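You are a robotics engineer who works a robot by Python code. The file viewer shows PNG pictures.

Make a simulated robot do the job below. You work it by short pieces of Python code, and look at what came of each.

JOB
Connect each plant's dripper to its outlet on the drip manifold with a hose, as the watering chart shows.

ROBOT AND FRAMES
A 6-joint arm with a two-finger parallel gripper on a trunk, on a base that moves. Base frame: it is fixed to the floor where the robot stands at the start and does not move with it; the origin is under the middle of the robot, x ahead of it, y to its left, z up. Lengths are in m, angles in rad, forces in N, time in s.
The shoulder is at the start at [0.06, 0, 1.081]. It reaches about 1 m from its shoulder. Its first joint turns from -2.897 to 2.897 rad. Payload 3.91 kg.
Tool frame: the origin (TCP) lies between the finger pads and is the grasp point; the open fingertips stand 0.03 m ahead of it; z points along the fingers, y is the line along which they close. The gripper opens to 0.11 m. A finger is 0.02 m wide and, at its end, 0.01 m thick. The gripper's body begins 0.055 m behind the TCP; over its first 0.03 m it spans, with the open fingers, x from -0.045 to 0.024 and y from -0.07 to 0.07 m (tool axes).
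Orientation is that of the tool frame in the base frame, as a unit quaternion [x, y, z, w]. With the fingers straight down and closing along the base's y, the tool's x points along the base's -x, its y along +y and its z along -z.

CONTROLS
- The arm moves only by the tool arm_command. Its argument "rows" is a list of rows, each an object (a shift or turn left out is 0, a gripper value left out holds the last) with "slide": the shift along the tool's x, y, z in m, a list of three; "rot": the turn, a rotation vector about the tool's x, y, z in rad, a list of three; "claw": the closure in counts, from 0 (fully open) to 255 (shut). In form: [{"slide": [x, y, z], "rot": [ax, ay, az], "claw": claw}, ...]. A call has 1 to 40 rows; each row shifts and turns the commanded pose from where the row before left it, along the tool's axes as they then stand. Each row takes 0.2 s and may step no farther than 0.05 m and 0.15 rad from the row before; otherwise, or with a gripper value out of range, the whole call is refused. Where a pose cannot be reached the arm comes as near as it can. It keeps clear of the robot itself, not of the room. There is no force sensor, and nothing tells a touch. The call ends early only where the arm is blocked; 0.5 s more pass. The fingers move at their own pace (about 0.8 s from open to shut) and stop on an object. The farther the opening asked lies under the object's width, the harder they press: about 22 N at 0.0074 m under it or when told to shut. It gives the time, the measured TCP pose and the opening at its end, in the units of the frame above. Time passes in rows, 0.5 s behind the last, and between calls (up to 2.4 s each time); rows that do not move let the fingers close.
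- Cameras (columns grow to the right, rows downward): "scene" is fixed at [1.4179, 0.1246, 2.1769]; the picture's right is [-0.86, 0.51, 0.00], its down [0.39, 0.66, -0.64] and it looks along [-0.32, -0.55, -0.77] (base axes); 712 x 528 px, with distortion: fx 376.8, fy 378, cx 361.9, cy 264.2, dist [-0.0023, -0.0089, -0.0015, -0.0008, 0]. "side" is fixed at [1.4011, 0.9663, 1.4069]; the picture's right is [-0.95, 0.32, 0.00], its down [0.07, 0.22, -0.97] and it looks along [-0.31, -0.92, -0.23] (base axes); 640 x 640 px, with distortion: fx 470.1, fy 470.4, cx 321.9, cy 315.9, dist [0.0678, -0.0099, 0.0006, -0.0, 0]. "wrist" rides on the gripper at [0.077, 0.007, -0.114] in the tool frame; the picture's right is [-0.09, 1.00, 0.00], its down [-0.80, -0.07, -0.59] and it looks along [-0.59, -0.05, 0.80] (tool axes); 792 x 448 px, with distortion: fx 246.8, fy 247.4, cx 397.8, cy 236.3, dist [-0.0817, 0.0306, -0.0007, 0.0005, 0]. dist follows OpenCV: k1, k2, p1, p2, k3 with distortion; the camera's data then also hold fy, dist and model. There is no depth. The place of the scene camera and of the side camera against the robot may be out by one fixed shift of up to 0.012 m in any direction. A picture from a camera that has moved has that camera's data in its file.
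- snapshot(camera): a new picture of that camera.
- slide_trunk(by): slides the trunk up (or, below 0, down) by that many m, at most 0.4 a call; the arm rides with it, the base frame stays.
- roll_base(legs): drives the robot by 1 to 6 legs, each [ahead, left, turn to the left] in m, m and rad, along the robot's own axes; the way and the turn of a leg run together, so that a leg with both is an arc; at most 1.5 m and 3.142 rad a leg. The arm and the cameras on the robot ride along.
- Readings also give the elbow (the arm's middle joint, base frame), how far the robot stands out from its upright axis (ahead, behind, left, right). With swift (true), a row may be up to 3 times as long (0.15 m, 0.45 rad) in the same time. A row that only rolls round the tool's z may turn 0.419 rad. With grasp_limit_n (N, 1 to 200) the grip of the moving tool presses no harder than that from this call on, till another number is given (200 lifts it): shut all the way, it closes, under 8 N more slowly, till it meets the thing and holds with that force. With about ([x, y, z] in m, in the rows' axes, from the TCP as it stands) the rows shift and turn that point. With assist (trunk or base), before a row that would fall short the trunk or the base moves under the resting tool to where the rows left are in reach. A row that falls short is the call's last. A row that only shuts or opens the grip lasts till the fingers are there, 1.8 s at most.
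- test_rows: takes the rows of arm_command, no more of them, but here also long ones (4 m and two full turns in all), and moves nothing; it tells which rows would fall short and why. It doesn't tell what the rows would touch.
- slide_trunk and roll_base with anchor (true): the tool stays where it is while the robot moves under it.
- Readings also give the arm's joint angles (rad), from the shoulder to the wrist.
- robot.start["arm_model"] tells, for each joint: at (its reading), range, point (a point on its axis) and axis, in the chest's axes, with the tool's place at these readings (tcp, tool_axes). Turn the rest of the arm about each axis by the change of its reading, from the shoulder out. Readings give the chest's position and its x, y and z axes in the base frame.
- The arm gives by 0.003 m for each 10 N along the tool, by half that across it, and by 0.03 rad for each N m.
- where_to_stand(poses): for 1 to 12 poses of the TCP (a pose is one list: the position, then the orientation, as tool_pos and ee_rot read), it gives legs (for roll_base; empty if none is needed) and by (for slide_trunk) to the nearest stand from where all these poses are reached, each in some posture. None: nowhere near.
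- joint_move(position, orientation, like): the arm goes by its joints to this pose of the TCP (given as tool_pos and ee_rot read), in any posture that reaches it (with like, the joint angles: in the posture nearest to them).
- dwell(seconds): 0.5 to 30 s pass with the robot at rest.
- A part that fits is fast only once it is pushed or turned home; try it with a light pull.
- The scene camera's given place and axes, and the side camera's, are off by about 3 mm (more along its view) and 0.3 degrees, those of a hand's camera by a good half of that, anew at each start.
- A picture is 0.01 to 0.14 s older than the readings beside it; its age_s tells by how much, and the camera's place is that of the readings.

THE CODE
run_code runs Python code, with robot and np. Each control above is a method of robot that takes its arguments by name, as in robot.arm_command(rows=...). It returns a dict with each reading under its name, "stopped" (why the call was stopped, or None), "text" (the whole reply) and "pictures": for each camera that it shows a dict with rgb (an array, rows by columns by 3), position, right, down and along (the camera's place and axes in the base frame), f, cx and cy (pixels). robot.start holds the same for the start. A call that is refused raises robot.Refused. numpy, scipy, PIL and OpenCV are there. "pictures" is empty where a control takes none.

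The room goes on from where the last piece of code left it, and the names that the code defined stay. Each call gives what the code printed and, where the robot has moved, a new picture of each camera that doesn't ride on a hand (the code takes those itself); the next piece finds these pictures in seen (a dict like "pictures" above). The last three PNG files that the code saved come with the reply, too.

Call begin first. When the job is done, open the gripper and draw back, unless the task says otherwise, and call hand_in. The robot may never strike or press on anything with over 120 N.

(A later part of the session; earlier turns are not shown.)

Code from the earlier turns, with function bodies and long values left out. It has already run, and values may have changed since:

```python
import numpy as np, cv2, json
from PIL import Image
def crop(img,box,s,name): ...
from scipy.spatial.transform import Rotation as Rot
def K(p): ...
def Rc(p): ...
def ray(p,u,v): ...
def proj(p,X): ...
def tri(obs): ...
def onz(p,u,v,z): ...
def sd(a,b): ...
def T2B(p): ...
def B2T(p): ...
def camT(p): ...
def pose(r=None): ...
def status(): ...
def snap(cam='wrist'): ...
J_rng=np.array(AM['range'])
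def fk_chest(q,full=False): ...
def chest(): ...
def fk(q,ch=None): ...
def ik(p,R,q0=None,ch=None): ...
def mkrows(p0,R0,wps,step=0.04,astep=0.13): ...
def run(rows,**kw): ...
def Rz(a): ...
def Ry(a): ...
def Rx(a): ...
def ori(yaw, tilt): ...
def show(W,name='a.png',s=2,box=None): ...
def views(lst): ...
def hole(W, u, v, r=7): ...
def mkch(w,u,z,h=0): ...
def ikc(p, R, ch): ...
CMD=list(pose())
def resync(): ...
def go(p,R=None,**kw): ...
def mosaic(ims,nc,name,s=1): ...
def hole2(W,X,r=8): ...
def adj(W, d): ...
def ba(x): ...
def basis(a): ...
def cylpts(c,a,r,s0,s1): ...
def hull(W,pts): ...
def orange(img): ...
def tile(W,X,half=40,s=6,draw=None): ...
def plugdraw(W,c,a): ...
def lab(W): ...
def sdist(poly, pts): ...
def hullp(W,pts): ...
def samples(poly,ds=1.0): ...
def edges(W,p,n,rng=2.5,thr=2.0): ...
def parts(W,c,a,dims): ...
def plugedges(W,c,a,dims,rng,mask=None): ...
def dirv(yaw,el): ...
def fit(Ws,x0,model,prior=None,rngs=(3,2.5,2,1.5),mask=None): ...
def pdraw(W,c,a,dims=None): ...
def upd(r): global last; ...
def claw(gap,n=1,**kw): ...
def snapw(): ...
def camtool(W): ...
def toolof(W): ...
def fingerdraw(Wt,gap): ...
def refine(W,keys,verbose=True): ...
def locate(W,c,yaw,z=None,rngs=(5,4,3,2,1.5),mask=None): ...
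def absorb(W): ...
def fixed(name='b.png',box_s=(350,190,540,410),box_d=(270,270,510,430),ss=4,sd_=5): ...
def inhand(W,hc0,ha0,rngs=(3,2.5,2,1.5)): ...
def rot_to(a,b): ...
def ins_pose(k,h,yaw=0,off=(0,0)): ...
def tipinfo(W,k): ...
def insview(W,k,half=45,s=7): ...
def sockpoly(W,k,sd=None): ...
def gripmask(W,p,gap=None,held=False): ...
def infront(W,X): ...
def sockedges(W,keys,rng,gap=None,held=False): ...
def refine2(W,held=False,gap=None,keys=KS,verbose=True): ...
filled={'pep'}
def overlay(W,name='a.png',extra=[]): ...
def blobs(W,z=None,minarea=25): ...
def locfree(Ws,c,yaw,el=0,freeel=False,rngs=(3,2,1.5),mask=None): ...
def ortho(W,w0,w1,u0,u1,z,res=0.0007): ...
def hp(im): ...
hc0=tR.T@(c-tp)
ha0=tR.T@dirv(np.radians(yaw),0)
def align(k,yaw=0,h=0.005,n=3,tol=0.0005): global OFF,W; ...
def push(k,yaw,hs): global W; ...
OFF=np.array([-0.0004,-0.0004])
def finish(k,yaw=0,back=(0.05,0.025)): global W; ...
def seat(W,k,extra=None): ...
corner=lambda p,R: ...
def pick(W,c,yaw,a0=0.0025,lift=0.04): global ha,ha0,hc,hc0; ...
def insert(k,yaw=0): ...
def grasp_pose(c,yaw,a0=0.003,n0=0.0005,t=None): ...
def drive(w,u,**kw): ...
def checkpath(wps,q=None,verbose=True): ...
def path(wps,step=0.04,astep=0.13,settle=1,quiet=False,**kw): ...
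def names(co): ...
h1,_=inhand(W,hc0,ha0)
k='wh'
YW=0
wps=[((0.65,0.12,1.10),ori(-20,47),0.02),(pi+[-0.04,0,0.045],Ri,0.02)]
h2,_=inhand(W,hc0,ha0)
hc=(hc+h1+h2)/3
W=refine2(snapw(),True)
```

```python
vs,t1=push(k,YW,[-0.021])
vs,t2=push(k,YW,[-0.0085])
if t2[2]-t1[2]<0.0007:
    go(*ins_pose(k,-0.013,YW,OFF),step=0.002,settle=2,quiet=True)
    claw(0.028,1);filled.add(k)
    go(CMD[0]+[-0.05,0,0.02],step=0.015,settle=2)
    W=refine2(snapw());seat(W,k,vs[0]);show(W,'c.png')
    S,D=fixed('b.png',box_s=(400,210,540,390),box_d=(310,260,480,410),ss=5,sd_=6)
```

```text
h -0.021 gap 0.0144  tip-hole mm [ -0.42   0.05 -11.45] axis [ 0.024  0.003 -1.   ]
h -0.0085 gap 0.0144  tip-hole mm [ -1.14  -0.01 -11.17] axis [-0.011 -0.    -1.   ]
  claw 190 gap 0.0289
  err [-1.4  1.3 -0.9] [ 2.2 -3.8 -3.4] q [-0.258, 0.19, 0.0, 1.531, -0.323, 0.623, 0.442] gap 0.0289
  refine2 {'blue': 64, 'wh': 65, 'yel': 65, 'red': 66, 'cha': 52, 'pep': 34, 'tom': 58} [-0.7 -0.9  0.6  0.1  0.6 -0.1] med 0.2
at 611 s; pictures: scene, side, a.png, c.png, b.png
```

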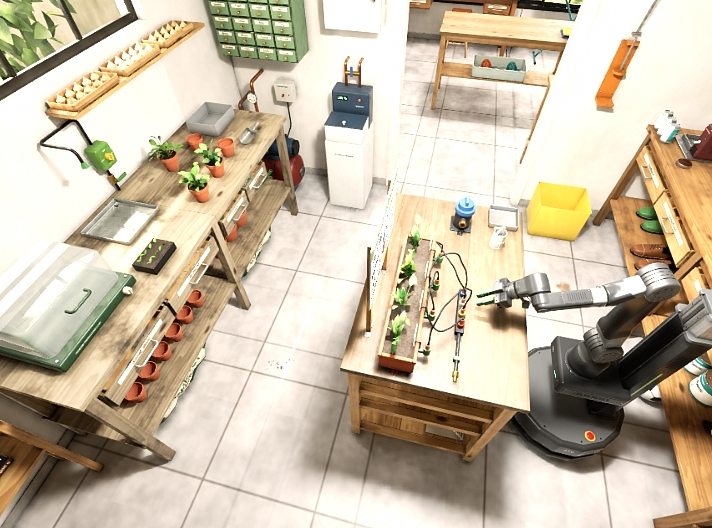

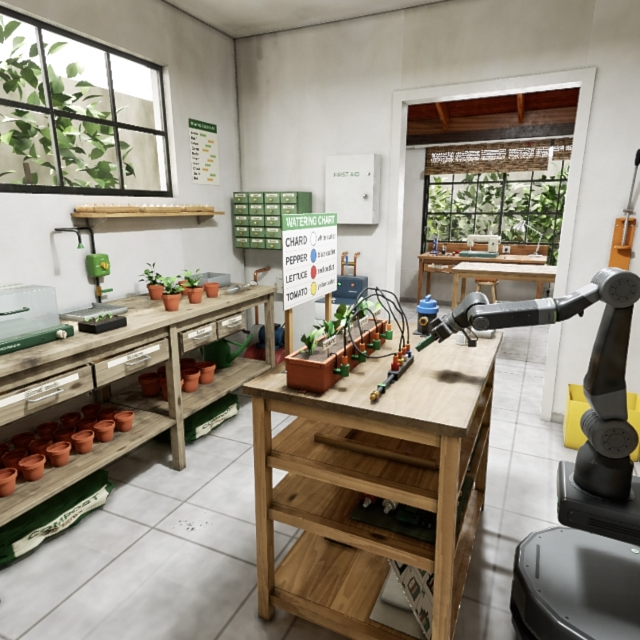

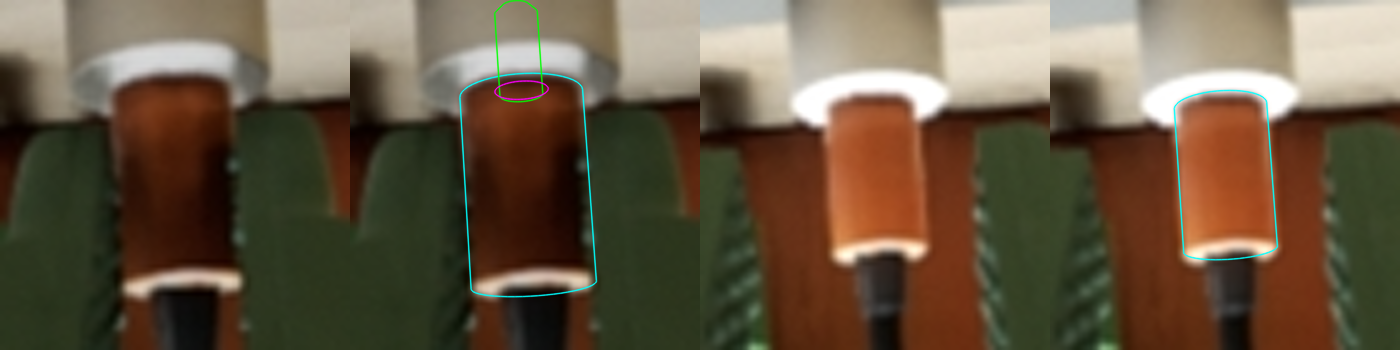

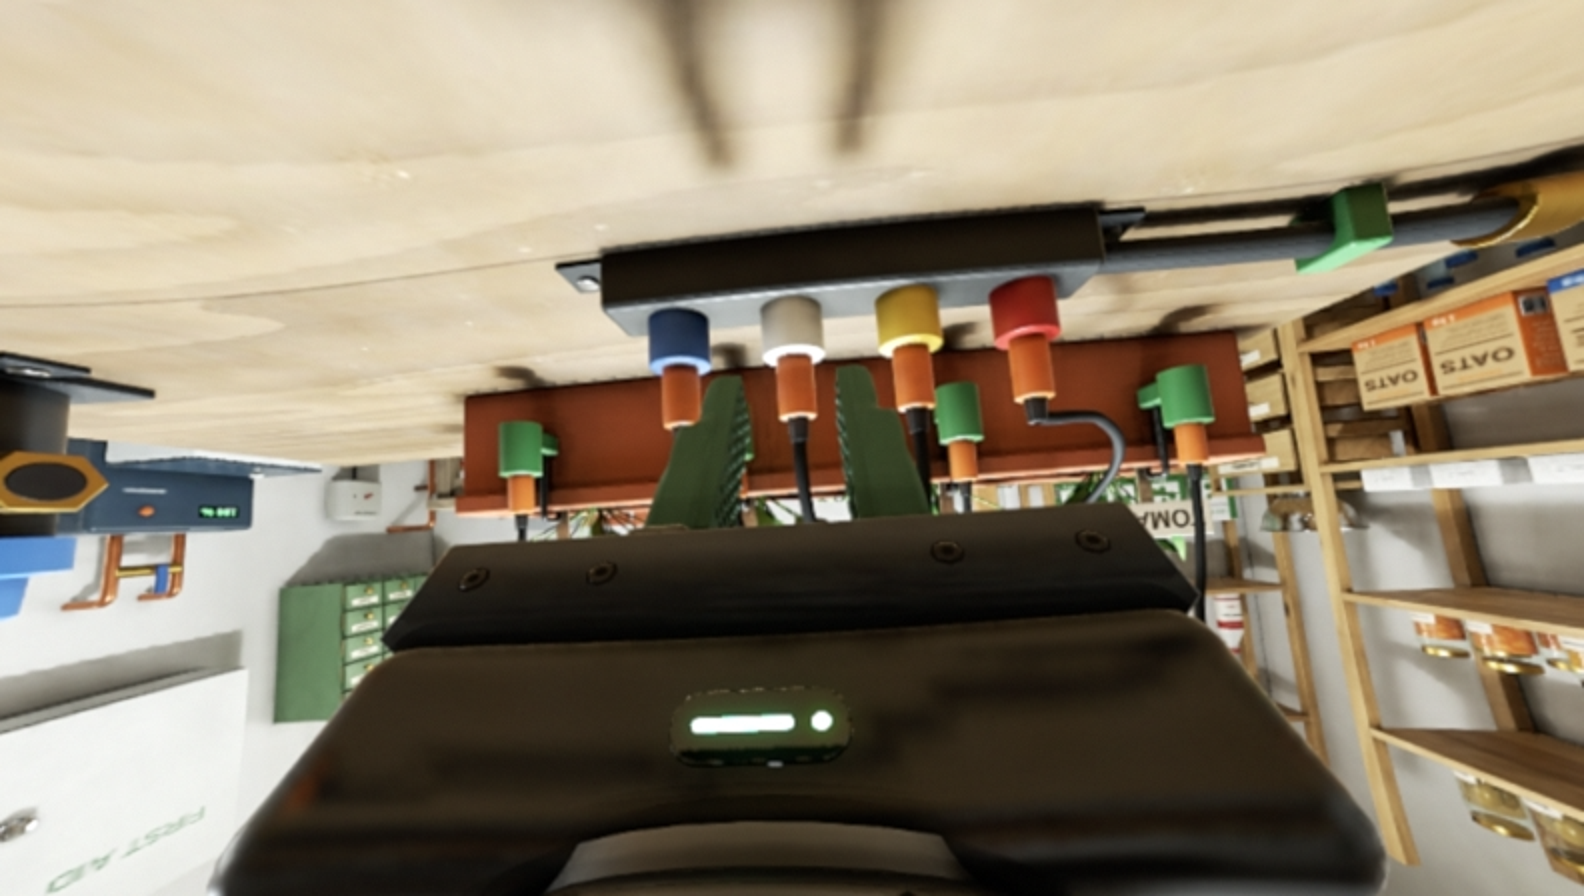

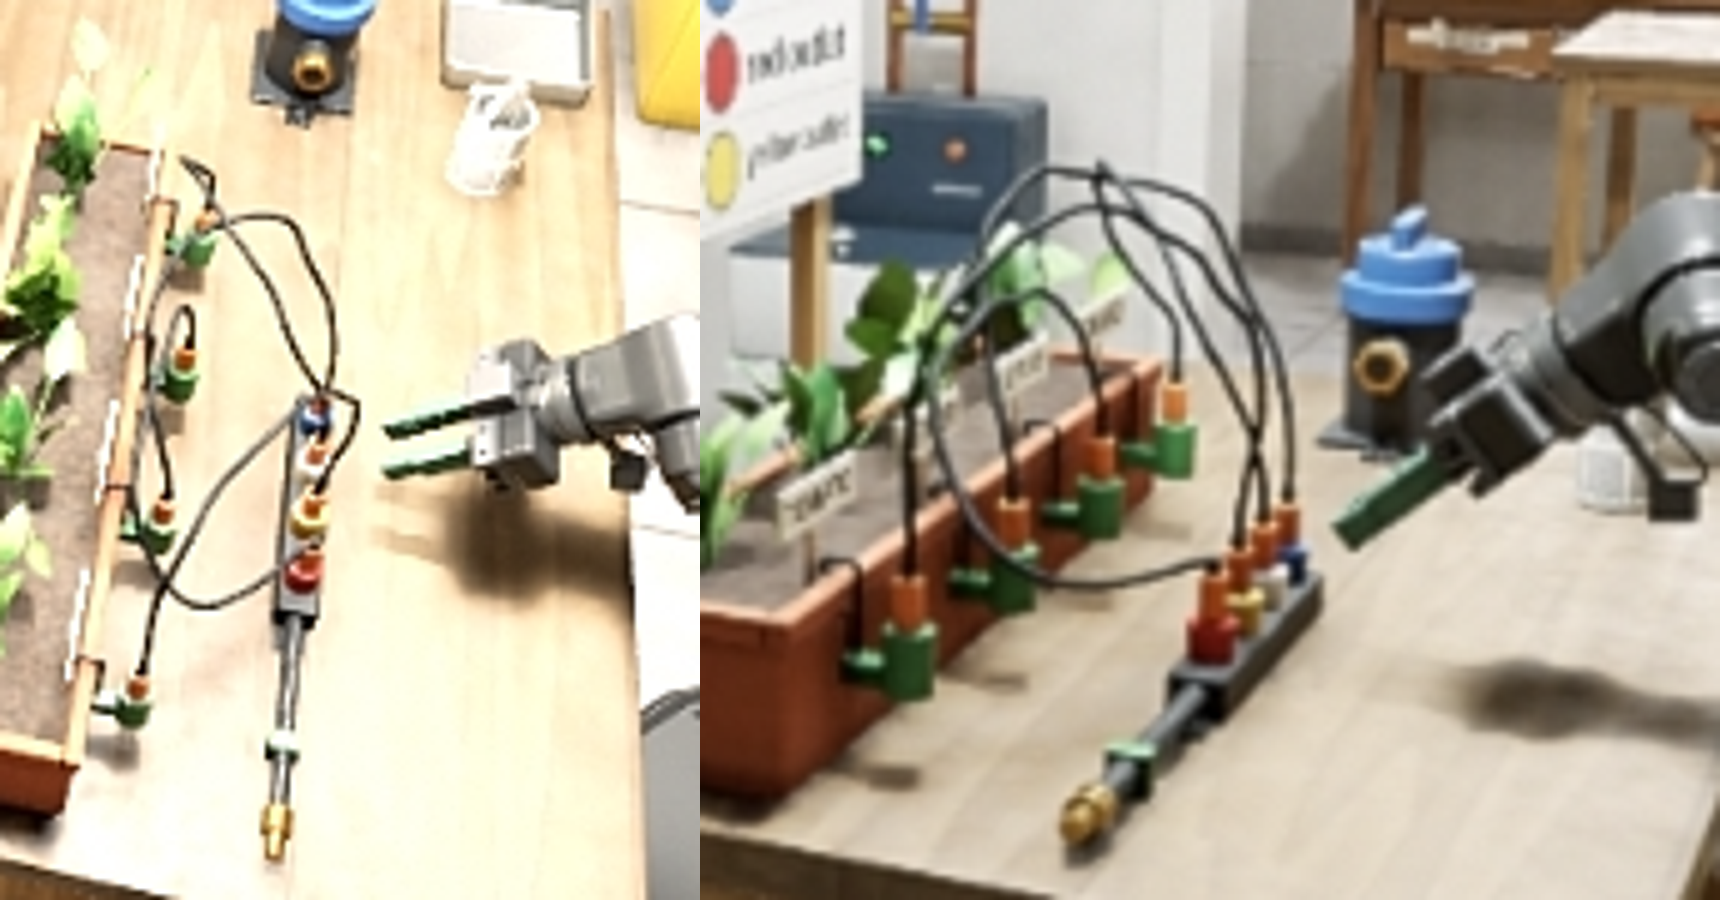

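```python
WA=W
wps=[((0.65,0.20,0.99),ori(0,45),0.02),((0.67,0.36,1.0),ori(-30,45),0.03)]
checkpath(wps);path(wps,settle=3)
WB=refine2(snapw());show(WB,'a.png')
wps=[((0.66,0.27,1.04),ori(0,35),0.03)]
checkpath(wps);path(wps,settle=3)
WC=refine2(snapw());show(WC,'b.png')
```

```text
chk [0.65 0.2  0.99] [-0.36  0.16  0.    1.47 -0.36  0.79  0.51] err 0.0 j6 0.65 0.79
  chk [0.67 0.36 1.  ] [-0.74  0.48  0.    1.1  -0.76  1.34  1.35] err 0.0 j6 0.83 1.34
  err [-1.1 -0.5 -1.1] [-0.8  2.3 -3.5] q [-0.737, 0.475, 0.0, 1.108, -0.761, 1.342, 1.354] gap 0.0289
  refine2 {'blue': 39, 'wh': 40, 'yel': 47, 'red': 52, 'cha': 28, 'pep': 28, 'tom': 64} [ 0.3 -0.6  0.2  0.4 -0.2  1.3] med 0.22
  chk [0.66 0.27 1.04] [-0.49  0.28  0.    1.11 -0.29  1.2   0.51] err 0.0 j6 1.19 1.3
  err [-0.4 -0.4 -0.3] [-2.2 -2.1 -6.9] q [-0.49, 0.279, 0.0, 1.119, -0.297, 1.203, 0.52] gap 0.0289
  refine2 {'blue': 51, 'wh': 52, 'yel': 54, 'red': 54, 'cha': 46, 'let': 46, 'pep': 48, 'tom': 49} [ 0.3  0.  -0.5 -0.6  1.7 -0.2] med 0.22
at 615 s; pictures: scene, side, a.png, b.png
```

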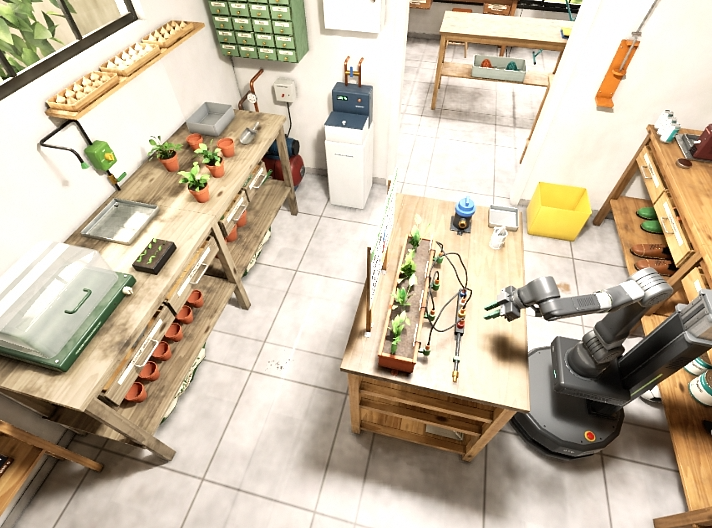

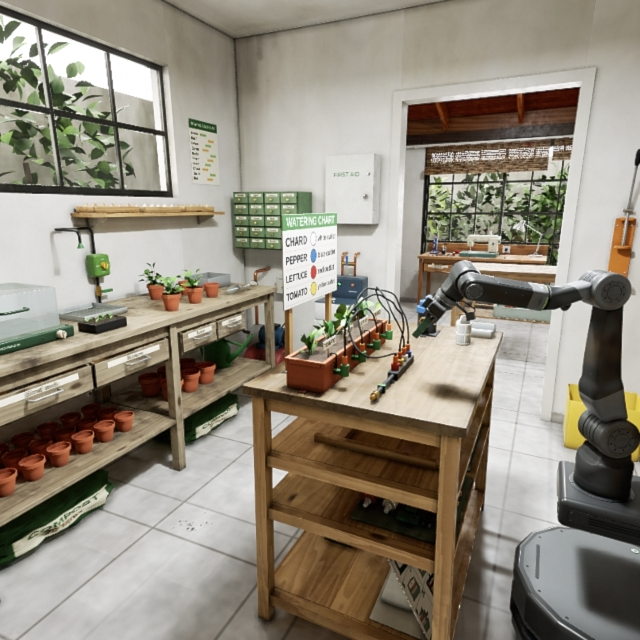

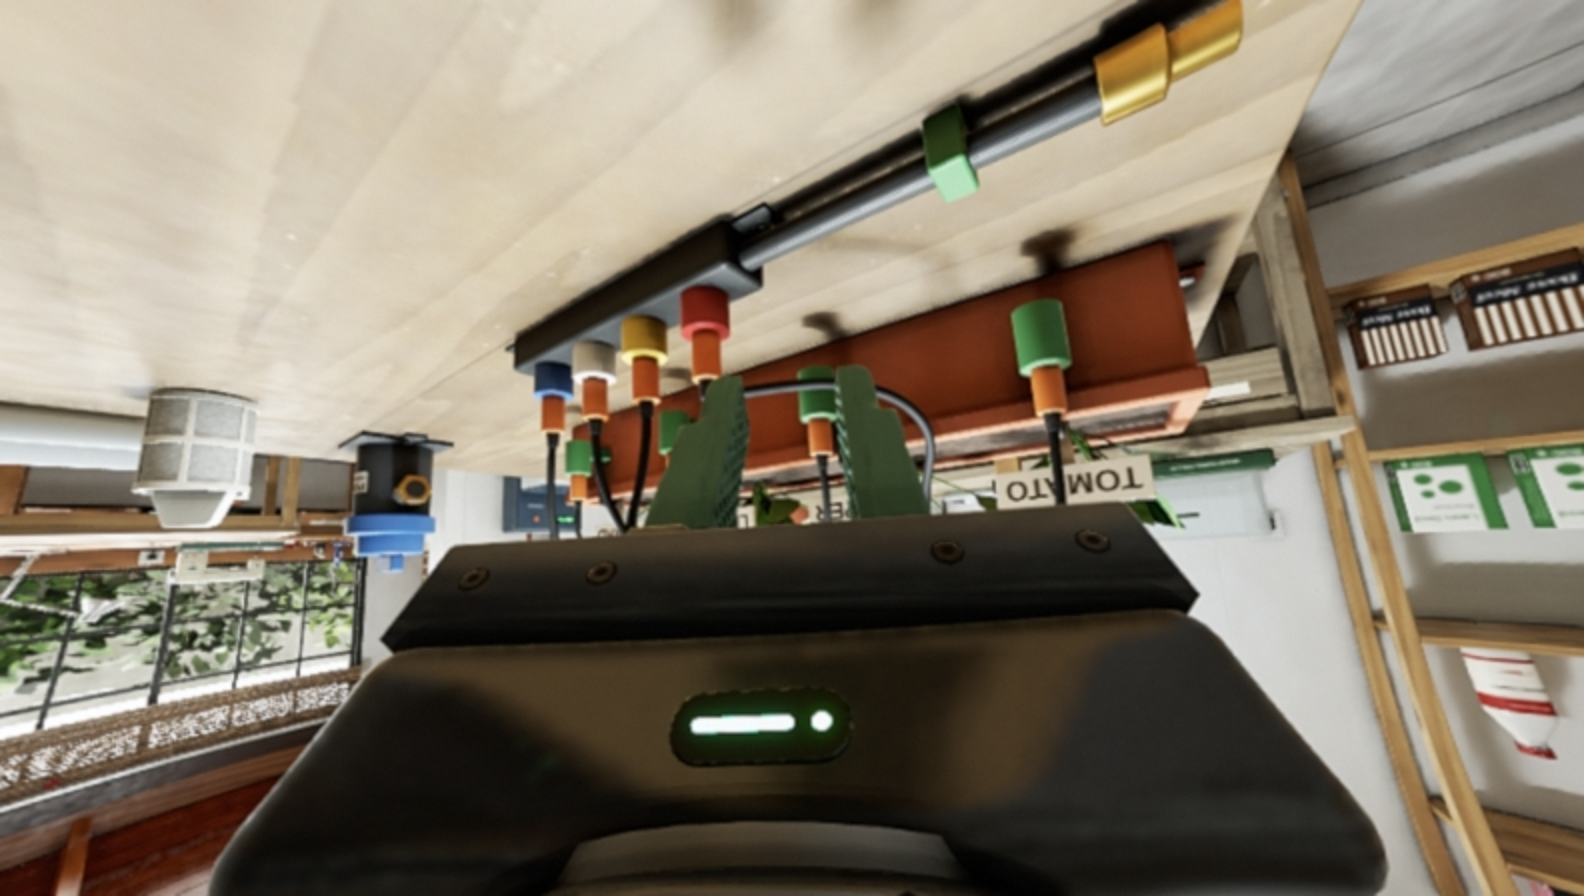

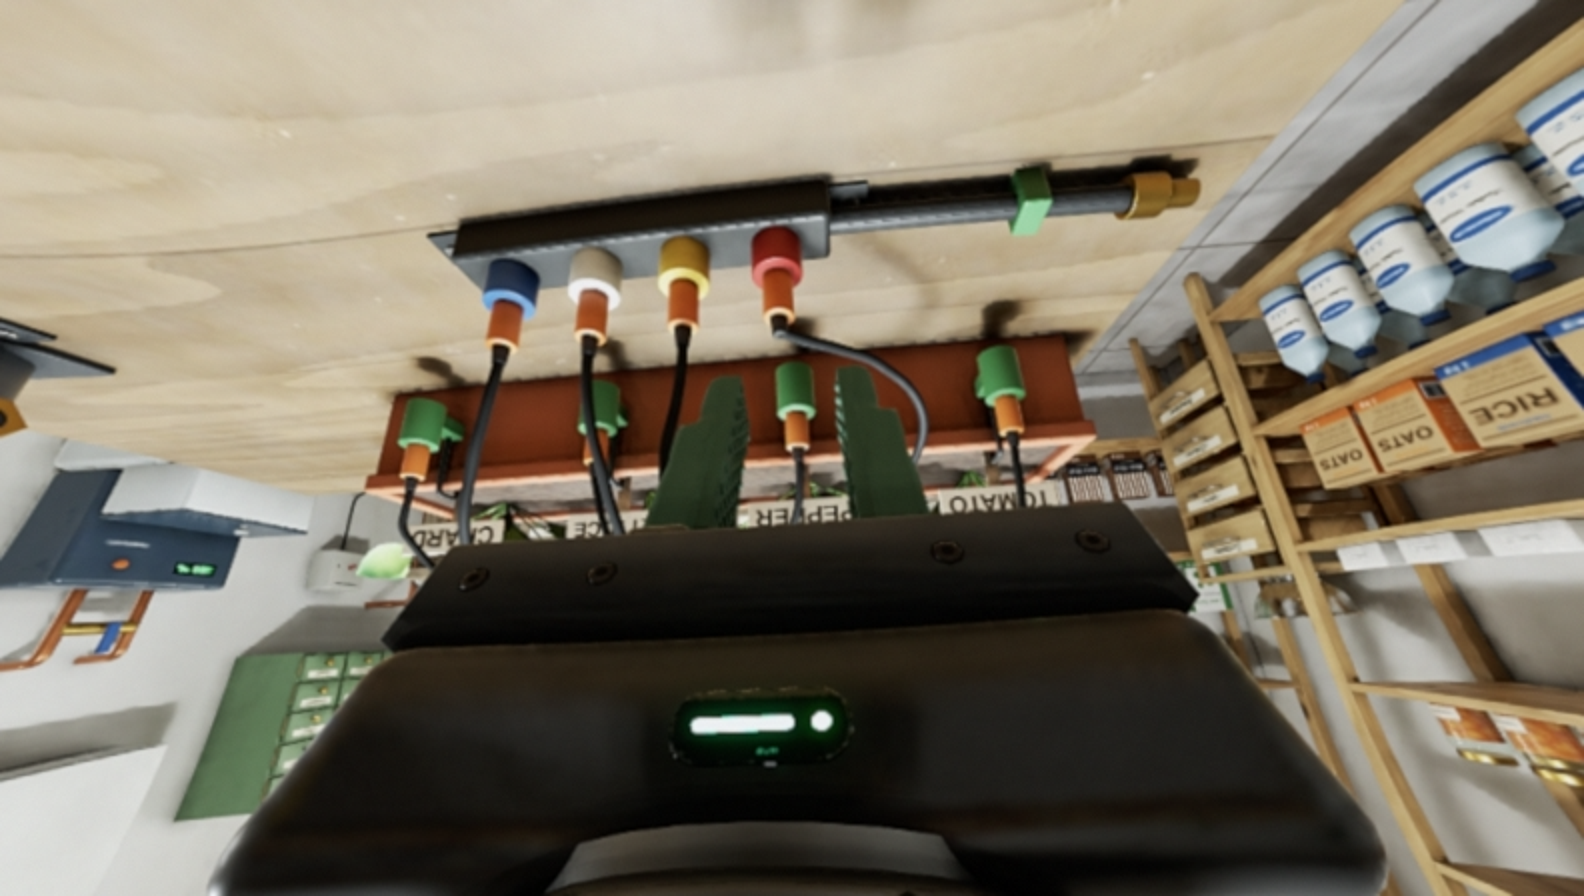

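```python
LA=np.array([(1036,418),(1060,416),(1080,415),(1100,420),(1114,435),(1120,458),(1114,480),(1100,497)])/2-0.25
LB=np.array([(706,398),(750,393),(780,388),(820,386),(850,387),(885,394),(910,408),(927,432),(931,460),(926,495)])/2-0.25
LC=np.array([(780,332),(810,342),(840,350),(870,360),(900,380),(917,405),(922,430),(917,460)])/2-0.25
def pld(L,x):
    d_=[]
    for a_,b_ in zip(L[:-1],L[1:]):
        s_=np.clip((x-a_)@(b_-a_)/((b_-a_)@(b_-a_)),0,1);d_.append(np.linalg.norm(x-a_-s_*(b_-a_)))
    return min(d_)
HA=[]
for x_ in LC:
    o_=WC['position'];dr=onz(WC,*x_,0.9)-o_;dr/=np.linalg.norm(dr)
    if dr@WC['along']<0: dr=-dr
    best=min((pld(LB,proj(WB,o_+dr*s_)[0])**2+pld(LA,proj(WA,o_+dr*s_)[0])**2,s_) for s_ in np.arange(0.15,0.42,0.001))
    HA.append(o_+dr*best[1]);print(np.round(HA[-1],4),round(best[0]**.5,2))
HA=np.array(HA);print(np.cumsum(np.linalg.norm(np.diff(HA,axis=0),axis=1)))
```

```text
[0.7409 0.2613 0.9456] 1.13
[0.7565 0.2756 0.9427] 1.2
[0.7702 0.2917 0.9404] 0.84
[0.7821 0.3089 0.9412] 0.41
[0.8038 0.3283 0.9438] 0.95
[0.8228 0.3404 0.9524] 1.13
[0.8353 0.3439 0.9648] 2.23
[0.8504 0.341  0.9801] 1.49
[0.0214 0.0426 0.0635 0.0928 0.1169 0.1348 0.1565]
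at 615 s; pictures: none, as the robot has not moved
```

```python
FA=np.array([0.7415,0.261,0.9456]);GA=np.array([0.7775,0.302,0.941])
HD=-37;hv=dirv(np.radians(HD),0)
Rend=ori(HD,58)
Rz3=lambda a_:Rot.from_rotvec([0,0,np.radians(a_)]).as_matrix()
Rst=ori(HD,55)@Rz3(90)
print(np.round(Rst.T,3))
if Rst[:,0]@[0.6,0.8,0]>0: Rst=ori(HD,55)@Rz3(-90)
print(np.round(Rst.T,3))
ZG=0.018
Gend=FA+0.014*hv+[0,0,0.050]
def unk(s):
    a0_=GA-FA;a1_=Gend-FA;n0_,n1_=np.linalg.norm(a0_),np.linalg.norm(a1_)
    rv_=np.cross(a0_,a1_);rv_=rv_/np.linalg.norm(rv_)*np.arccos(a0_@a1_/n0_/n1_)
    g_=FA+Rot.from_rotvec(rv_*s).apply(a0_)/n0_*(n0_+(n1_-n0_)*s)
    R_=Rst@Rot.from_rotvec(Rot.from_matrix(Rst.T@Rend).as_rotvec()*s).as_matrix()
    return g_-ZG*R_[:,2],R_
p_s,_=unk(0)
pre=[((0.67,0.35,1.03),ori(-30,45),0.03),(p_s-0.09*Rst[:,2]+[0,0,0.01],Rst,0.02),(p_s-0.045*Rst[:,2],Rst,0.015)]
print(checkpath(pre+[unk(s) for s in np.linspace(0,1,6)]),J_rng[6])
```

```text
[[ 0.602  0.799 -0.   ]
 [ 0.458 -0.345  0.819]
 [ 0.654 -0.493 -0.574]]
[[-0.602 -0.799 -0.   ]
 [-0.458  0.345 -0.819]
 [ 0.654 -0.493 -0.574]]
  chk [0.67 0.35 1.03] [-0.72  0.47  0.    1.04 -0.75  1.39  1.29] err 0.0 j6 1.2 1.39
  chk [0.707 0.355 1.013] [-0.72  0.57  0.    1.03 -0.95  1.38 -0.1 ] err 0.0 j6 1.38 1.43
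  chk [0.736 0.333 0.977] [-0.65  0.61  0.    1.07 -0.97  1.28 -0.07] err 0.0 j6 1.28 1.36
  chk [0.766 0.311 0.951] [-0.59  0.65  0.    1.08 -0.98  1.2  -0.06] err 0.0 j6 1.2 1.27
  chk [0.768 0.306 0.968] [-0.58  0.64  0.    1.06 -0.97  1.21  0.22] err 0.0 j6 1.2 1.21
  chk [0.766 0.298 0.983] [-0.57  0.62  0.    1.05 -0.98  1.21  0.51] err 0.0 j6 1.21 1.21
  chk [0.76  0.287 0.995] [-0.56  0.59  0.    1.07 -0.98  1.2   0.81] err 0.0 j6 1.2 1.21
  chk [0.751 0.274 1.003] [-0.55  0.56  0.    1.11 -1.    1.2   1.13] err 0.0 j6 1.2 1.2
  chk [0.74  0.262 1.005] [-0.54  0.52  0.    1.16 -1.01  1.18  1.46] err 0.0 j6 1.18 1.19
1.6671764235001244e-08 [-3.002  3.002]
at 615 s; pictures: none, as the robot has not moved
```

```python
absorb(WC)
claw(0.024,0)
path(pre,astep=0.12,settle=3)
W=refine2(snapw())
im=cv2.resize(W['rgb'],None,fx=2,fy=2,interpolation=cv2.INTER_CUBIC)
for x_ in proj(W,np.vstack([HA,GA])): cv2.circle(im,(int(x_[0]*2+0.5),int(x_[1]*2+0.5)),3,(0,255,255),-1)
Image.fromarray(im).save('a.png')
tp_,tR_=toolof(W);print('G in tool',tR_.T@(GA-tp_))
S,D=fixed('b.png',box_s=(400,230,540,390),box_d=(310,260,480,410),ss=5,sd_=6)
```

```text
claw 199 gap 0.0244
  err [-0.7  1.   1. ] [ 2.3 -0.3 -0.4] q [-0.654, 0.604, 0.0, 1.075, -0.965, 1.279, -0.068] gap 0.0244
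  refine2 {'yel': 60, 'red': 83, 'let': 56, 'pep': 65} [-0.7  0.1  0.3  0.9 -0.4  0.3] med 0.25
G in tool [0.0006 0.0008 0.0638]
at 621 s; pictures: scene, side, a.png, b.png
```

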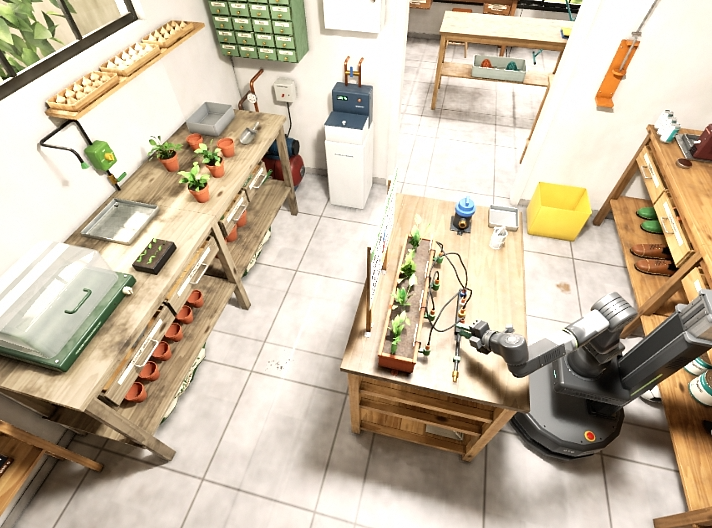

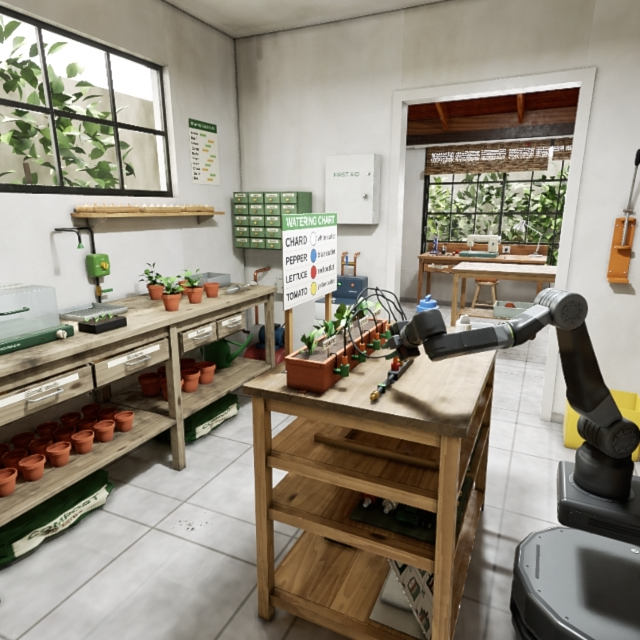

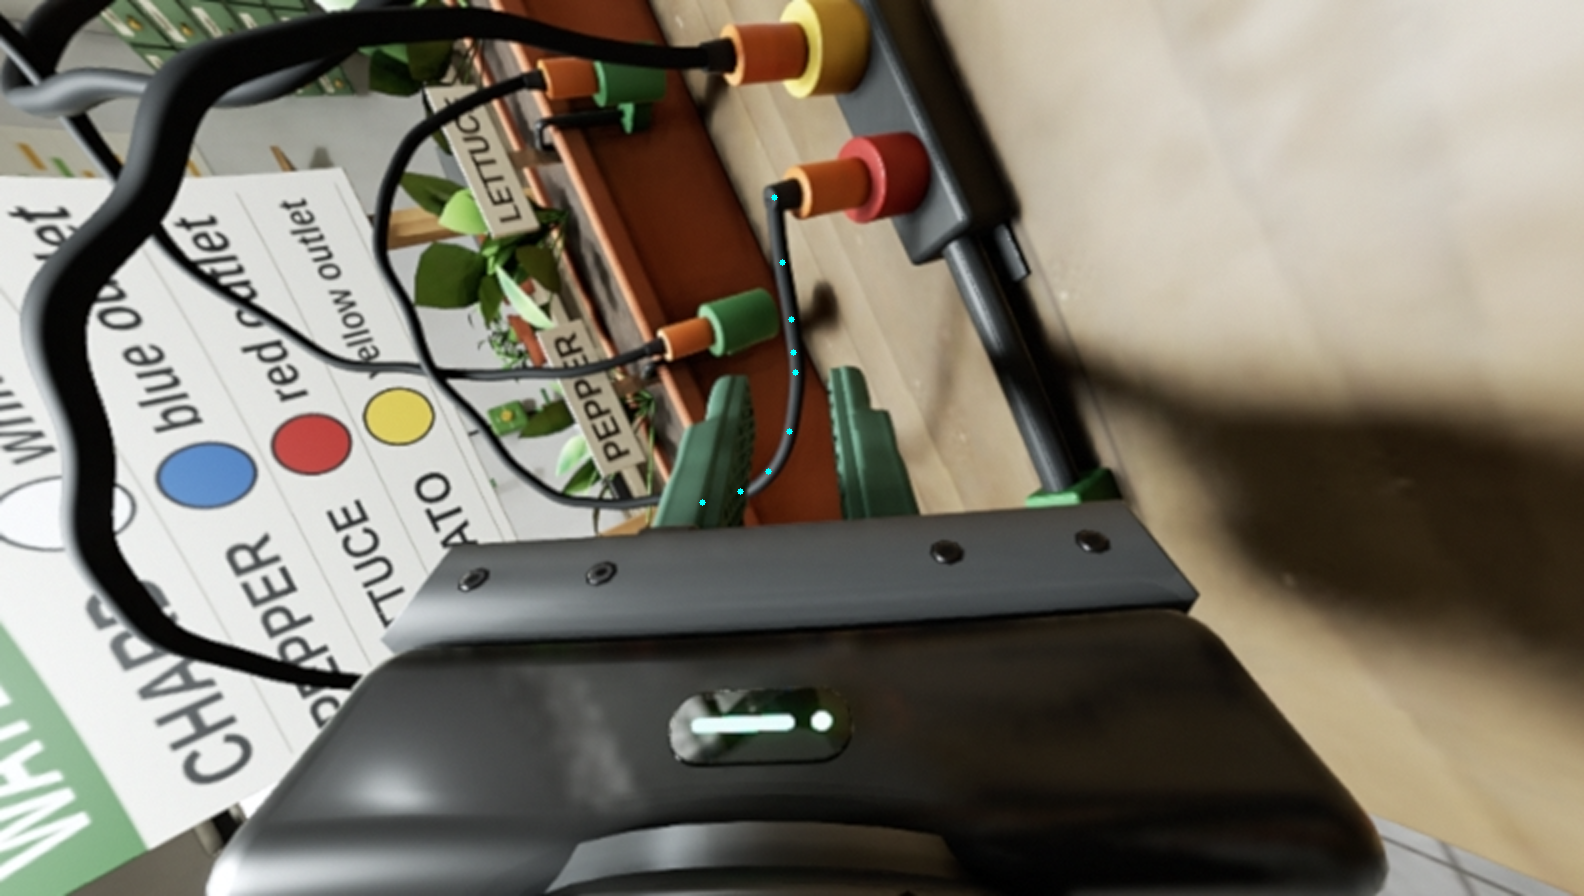

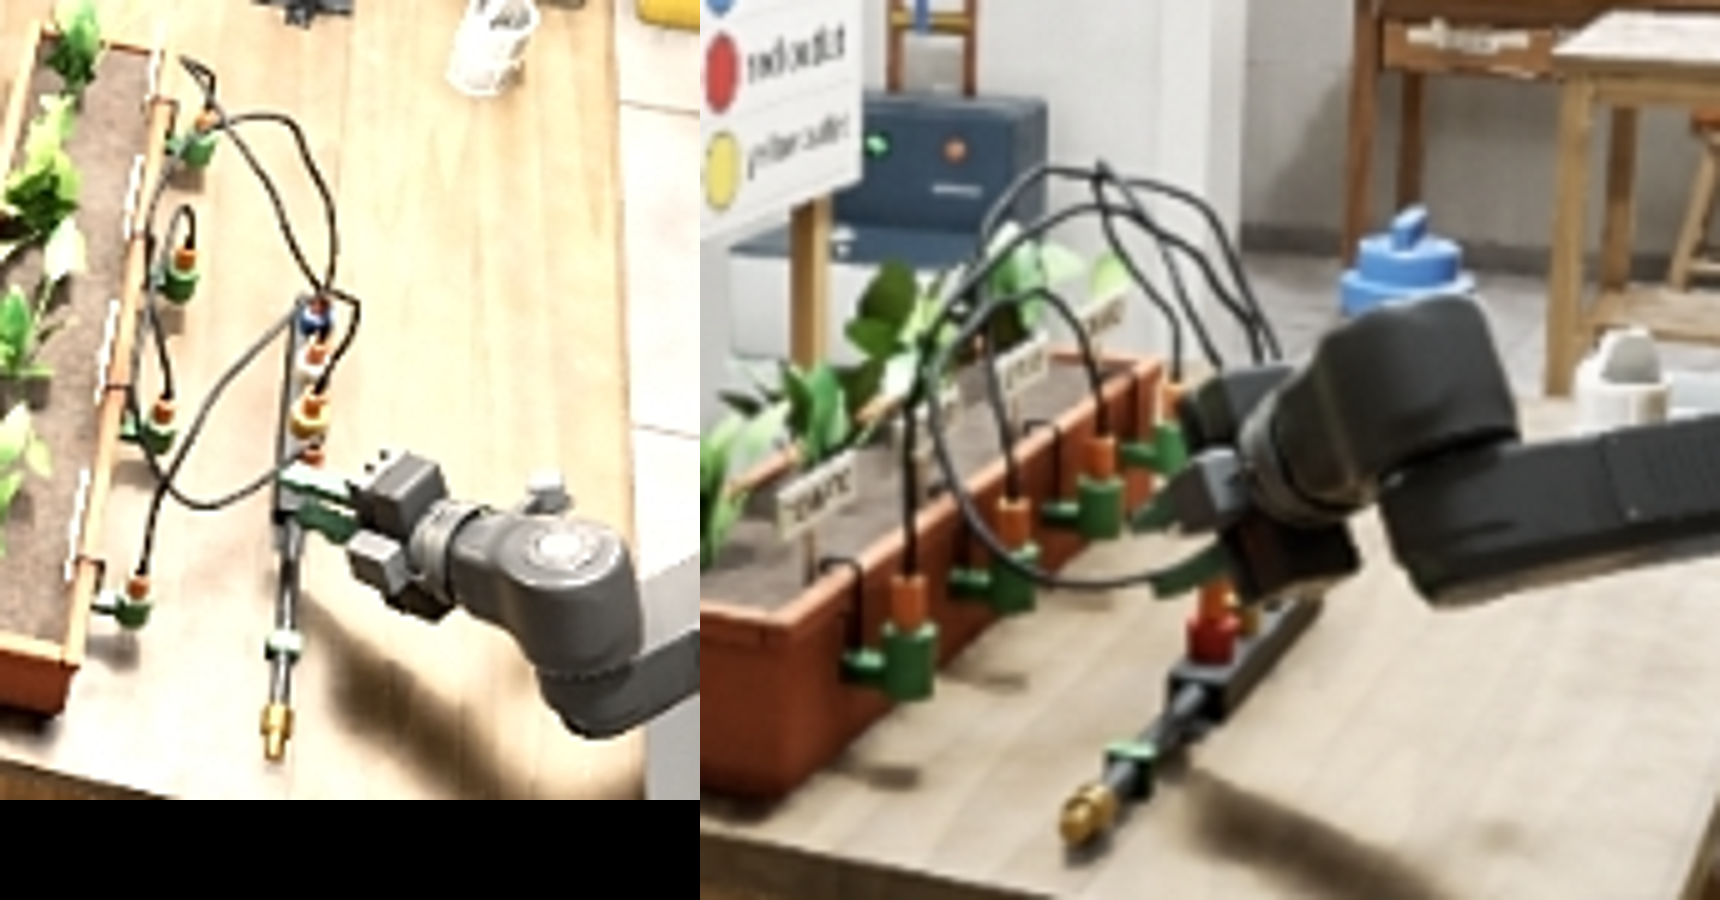

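```python
absorb(W)
go(*unk(0),step=0.01,settle=2)
ims=[snapw()['rgb']]
claw(0.008,1);claw(0.0038,3)
ims.append(snapw()['rgb'])
path([unk(s) for s in (0.1,0.2,0.3,0.4,0.5)],step=0.006,astep=0.09,settle=2)
ims.append(snapw()['rgb'])
Image.fromarray(np.vstack([i[:300,150:650] for i in ims])).resize((900,1620),Image.BICUBIC).save('a.png')
S,D=fixed('b.png',box_s=(400,230,540,390),box_d=(310,260,480,410),ss=5,sd_=6)
```

```text
err [0.3 0.5 0.8] [ 2.3 -0.3 -0.4] q [-0.59, 0.646, 0.0, 1.084, -0.976, 1.199, -0.063] gap 0.0244
  claw 236 gap 0.0089
  claw 246 gap 0.0055
  err [0.2 0.3 0.8] [-3.5  4.9  1.8] q [-0.569, 0.602, 0.0, 1.056, -0.976, 1.21, 0.651] gap 0.0055
at 628 s; pictures: scene, side, a.png, b.png
```

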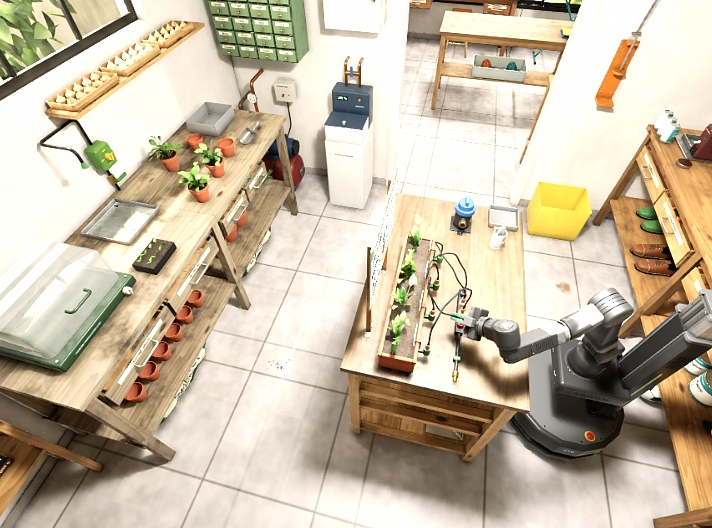

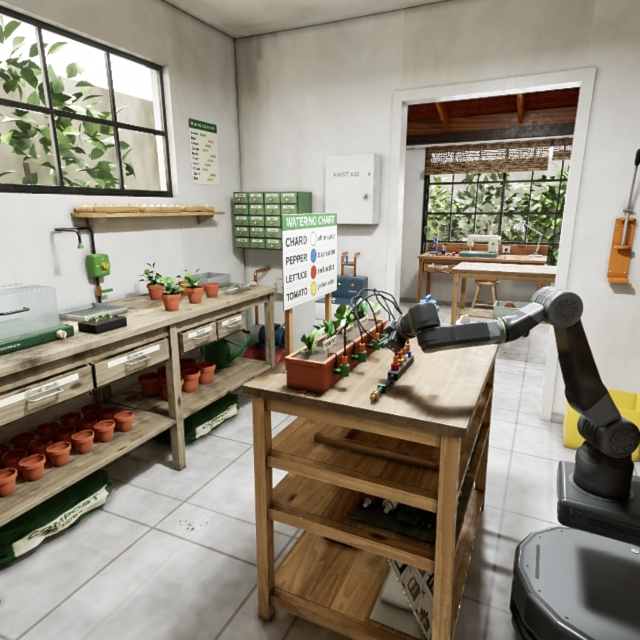

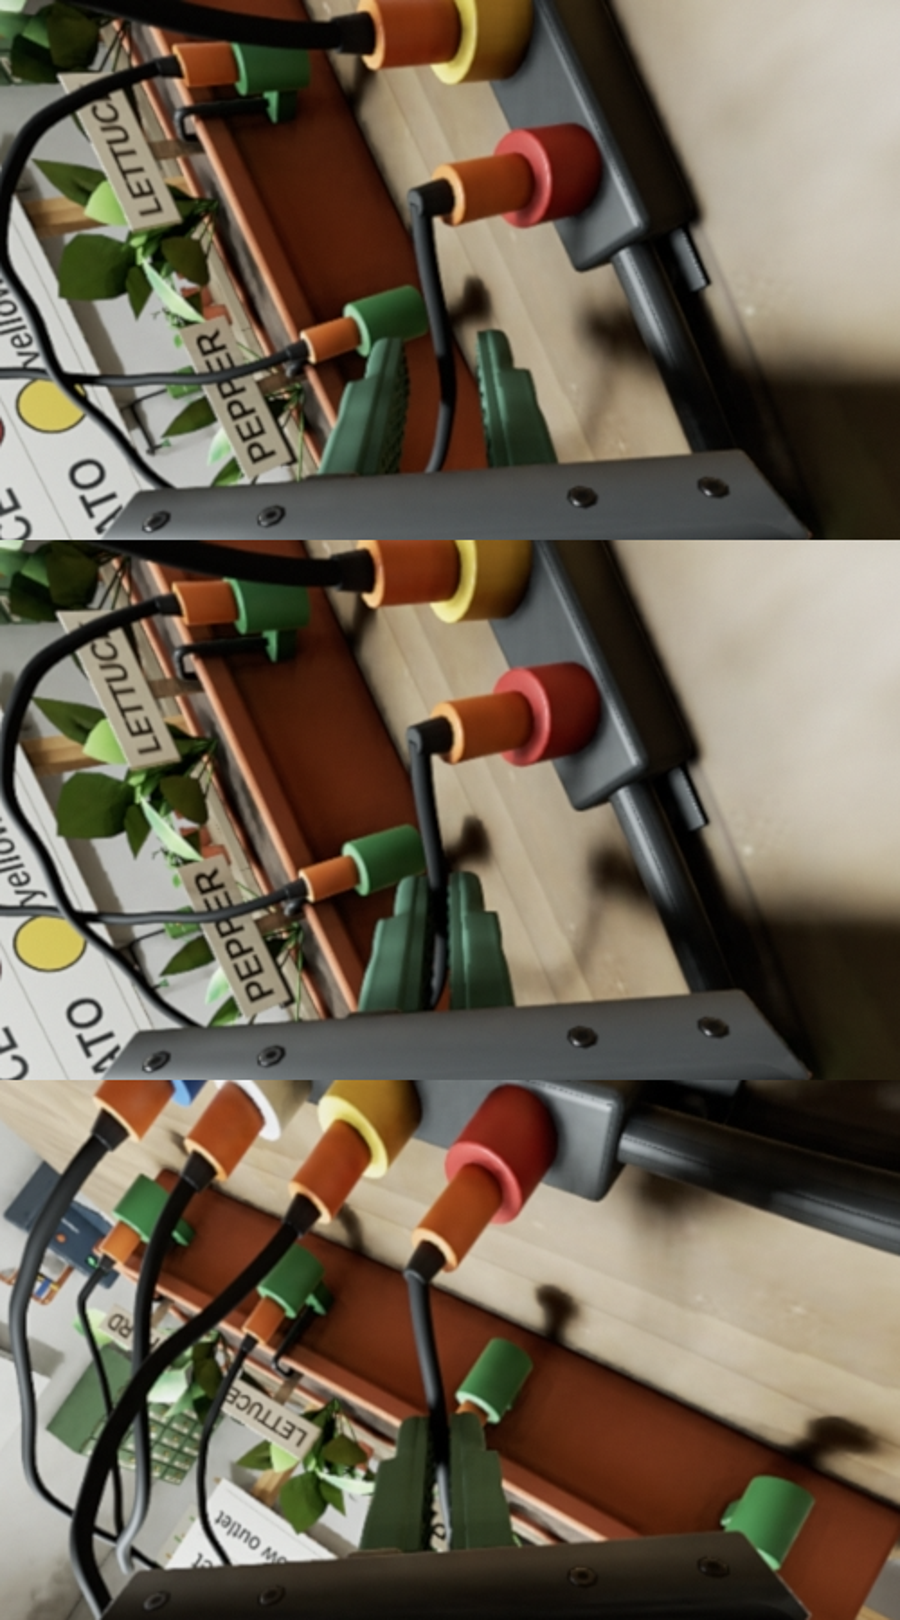

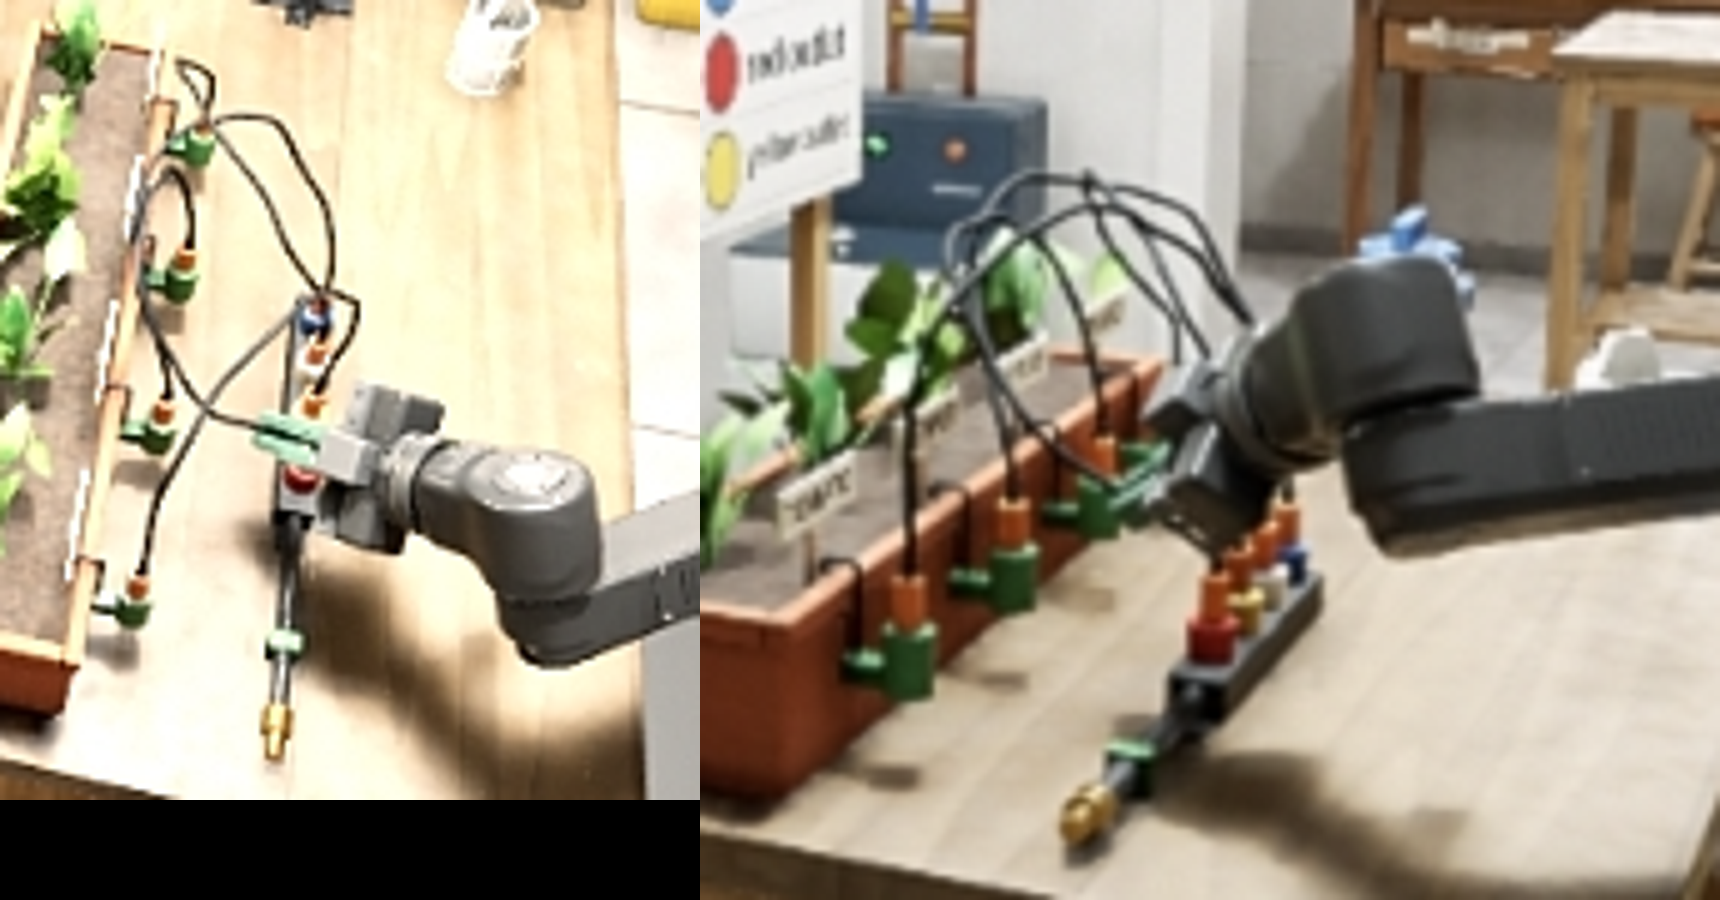

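```python
ims=[]
path([unk(s) for s in (0.6,0.7,0.8)],step=0.006,astep=0.09,settle=2)
ims.append(snapw()['rgb'])
path([unk(s) for s in (0.9,1.0)],step=0.006,astep=0.09,settle=3)
W=snapw();ims.append(W['rgb'])
Image.fromarray(np.vstack([i[:300,150:650] for i in ims])).resize((1000,1200),Image.BICUBIC).save('a.png')
S,D=fixed('b.png',box_s=(400,230,540,390),box_d=(310,260,480,410),ss=5,sd_=6)
```

```text
err [-1.3 -0.3  1. ] [1.3 1.3 5.5] q [-0.553, 0.548, 0.0, 1.11, -0.99, 1.192, 1.121] gap 0.0055
  err [-0.9  0.1  1.6] [-0.2 -1.7 -1. ] q [-0.546, 0.515, 0.0, 1.161, -1.011, 1.187, 1.456] gap 0.0055
at 632 s; pictures: scene, side, a.png, b.png
```

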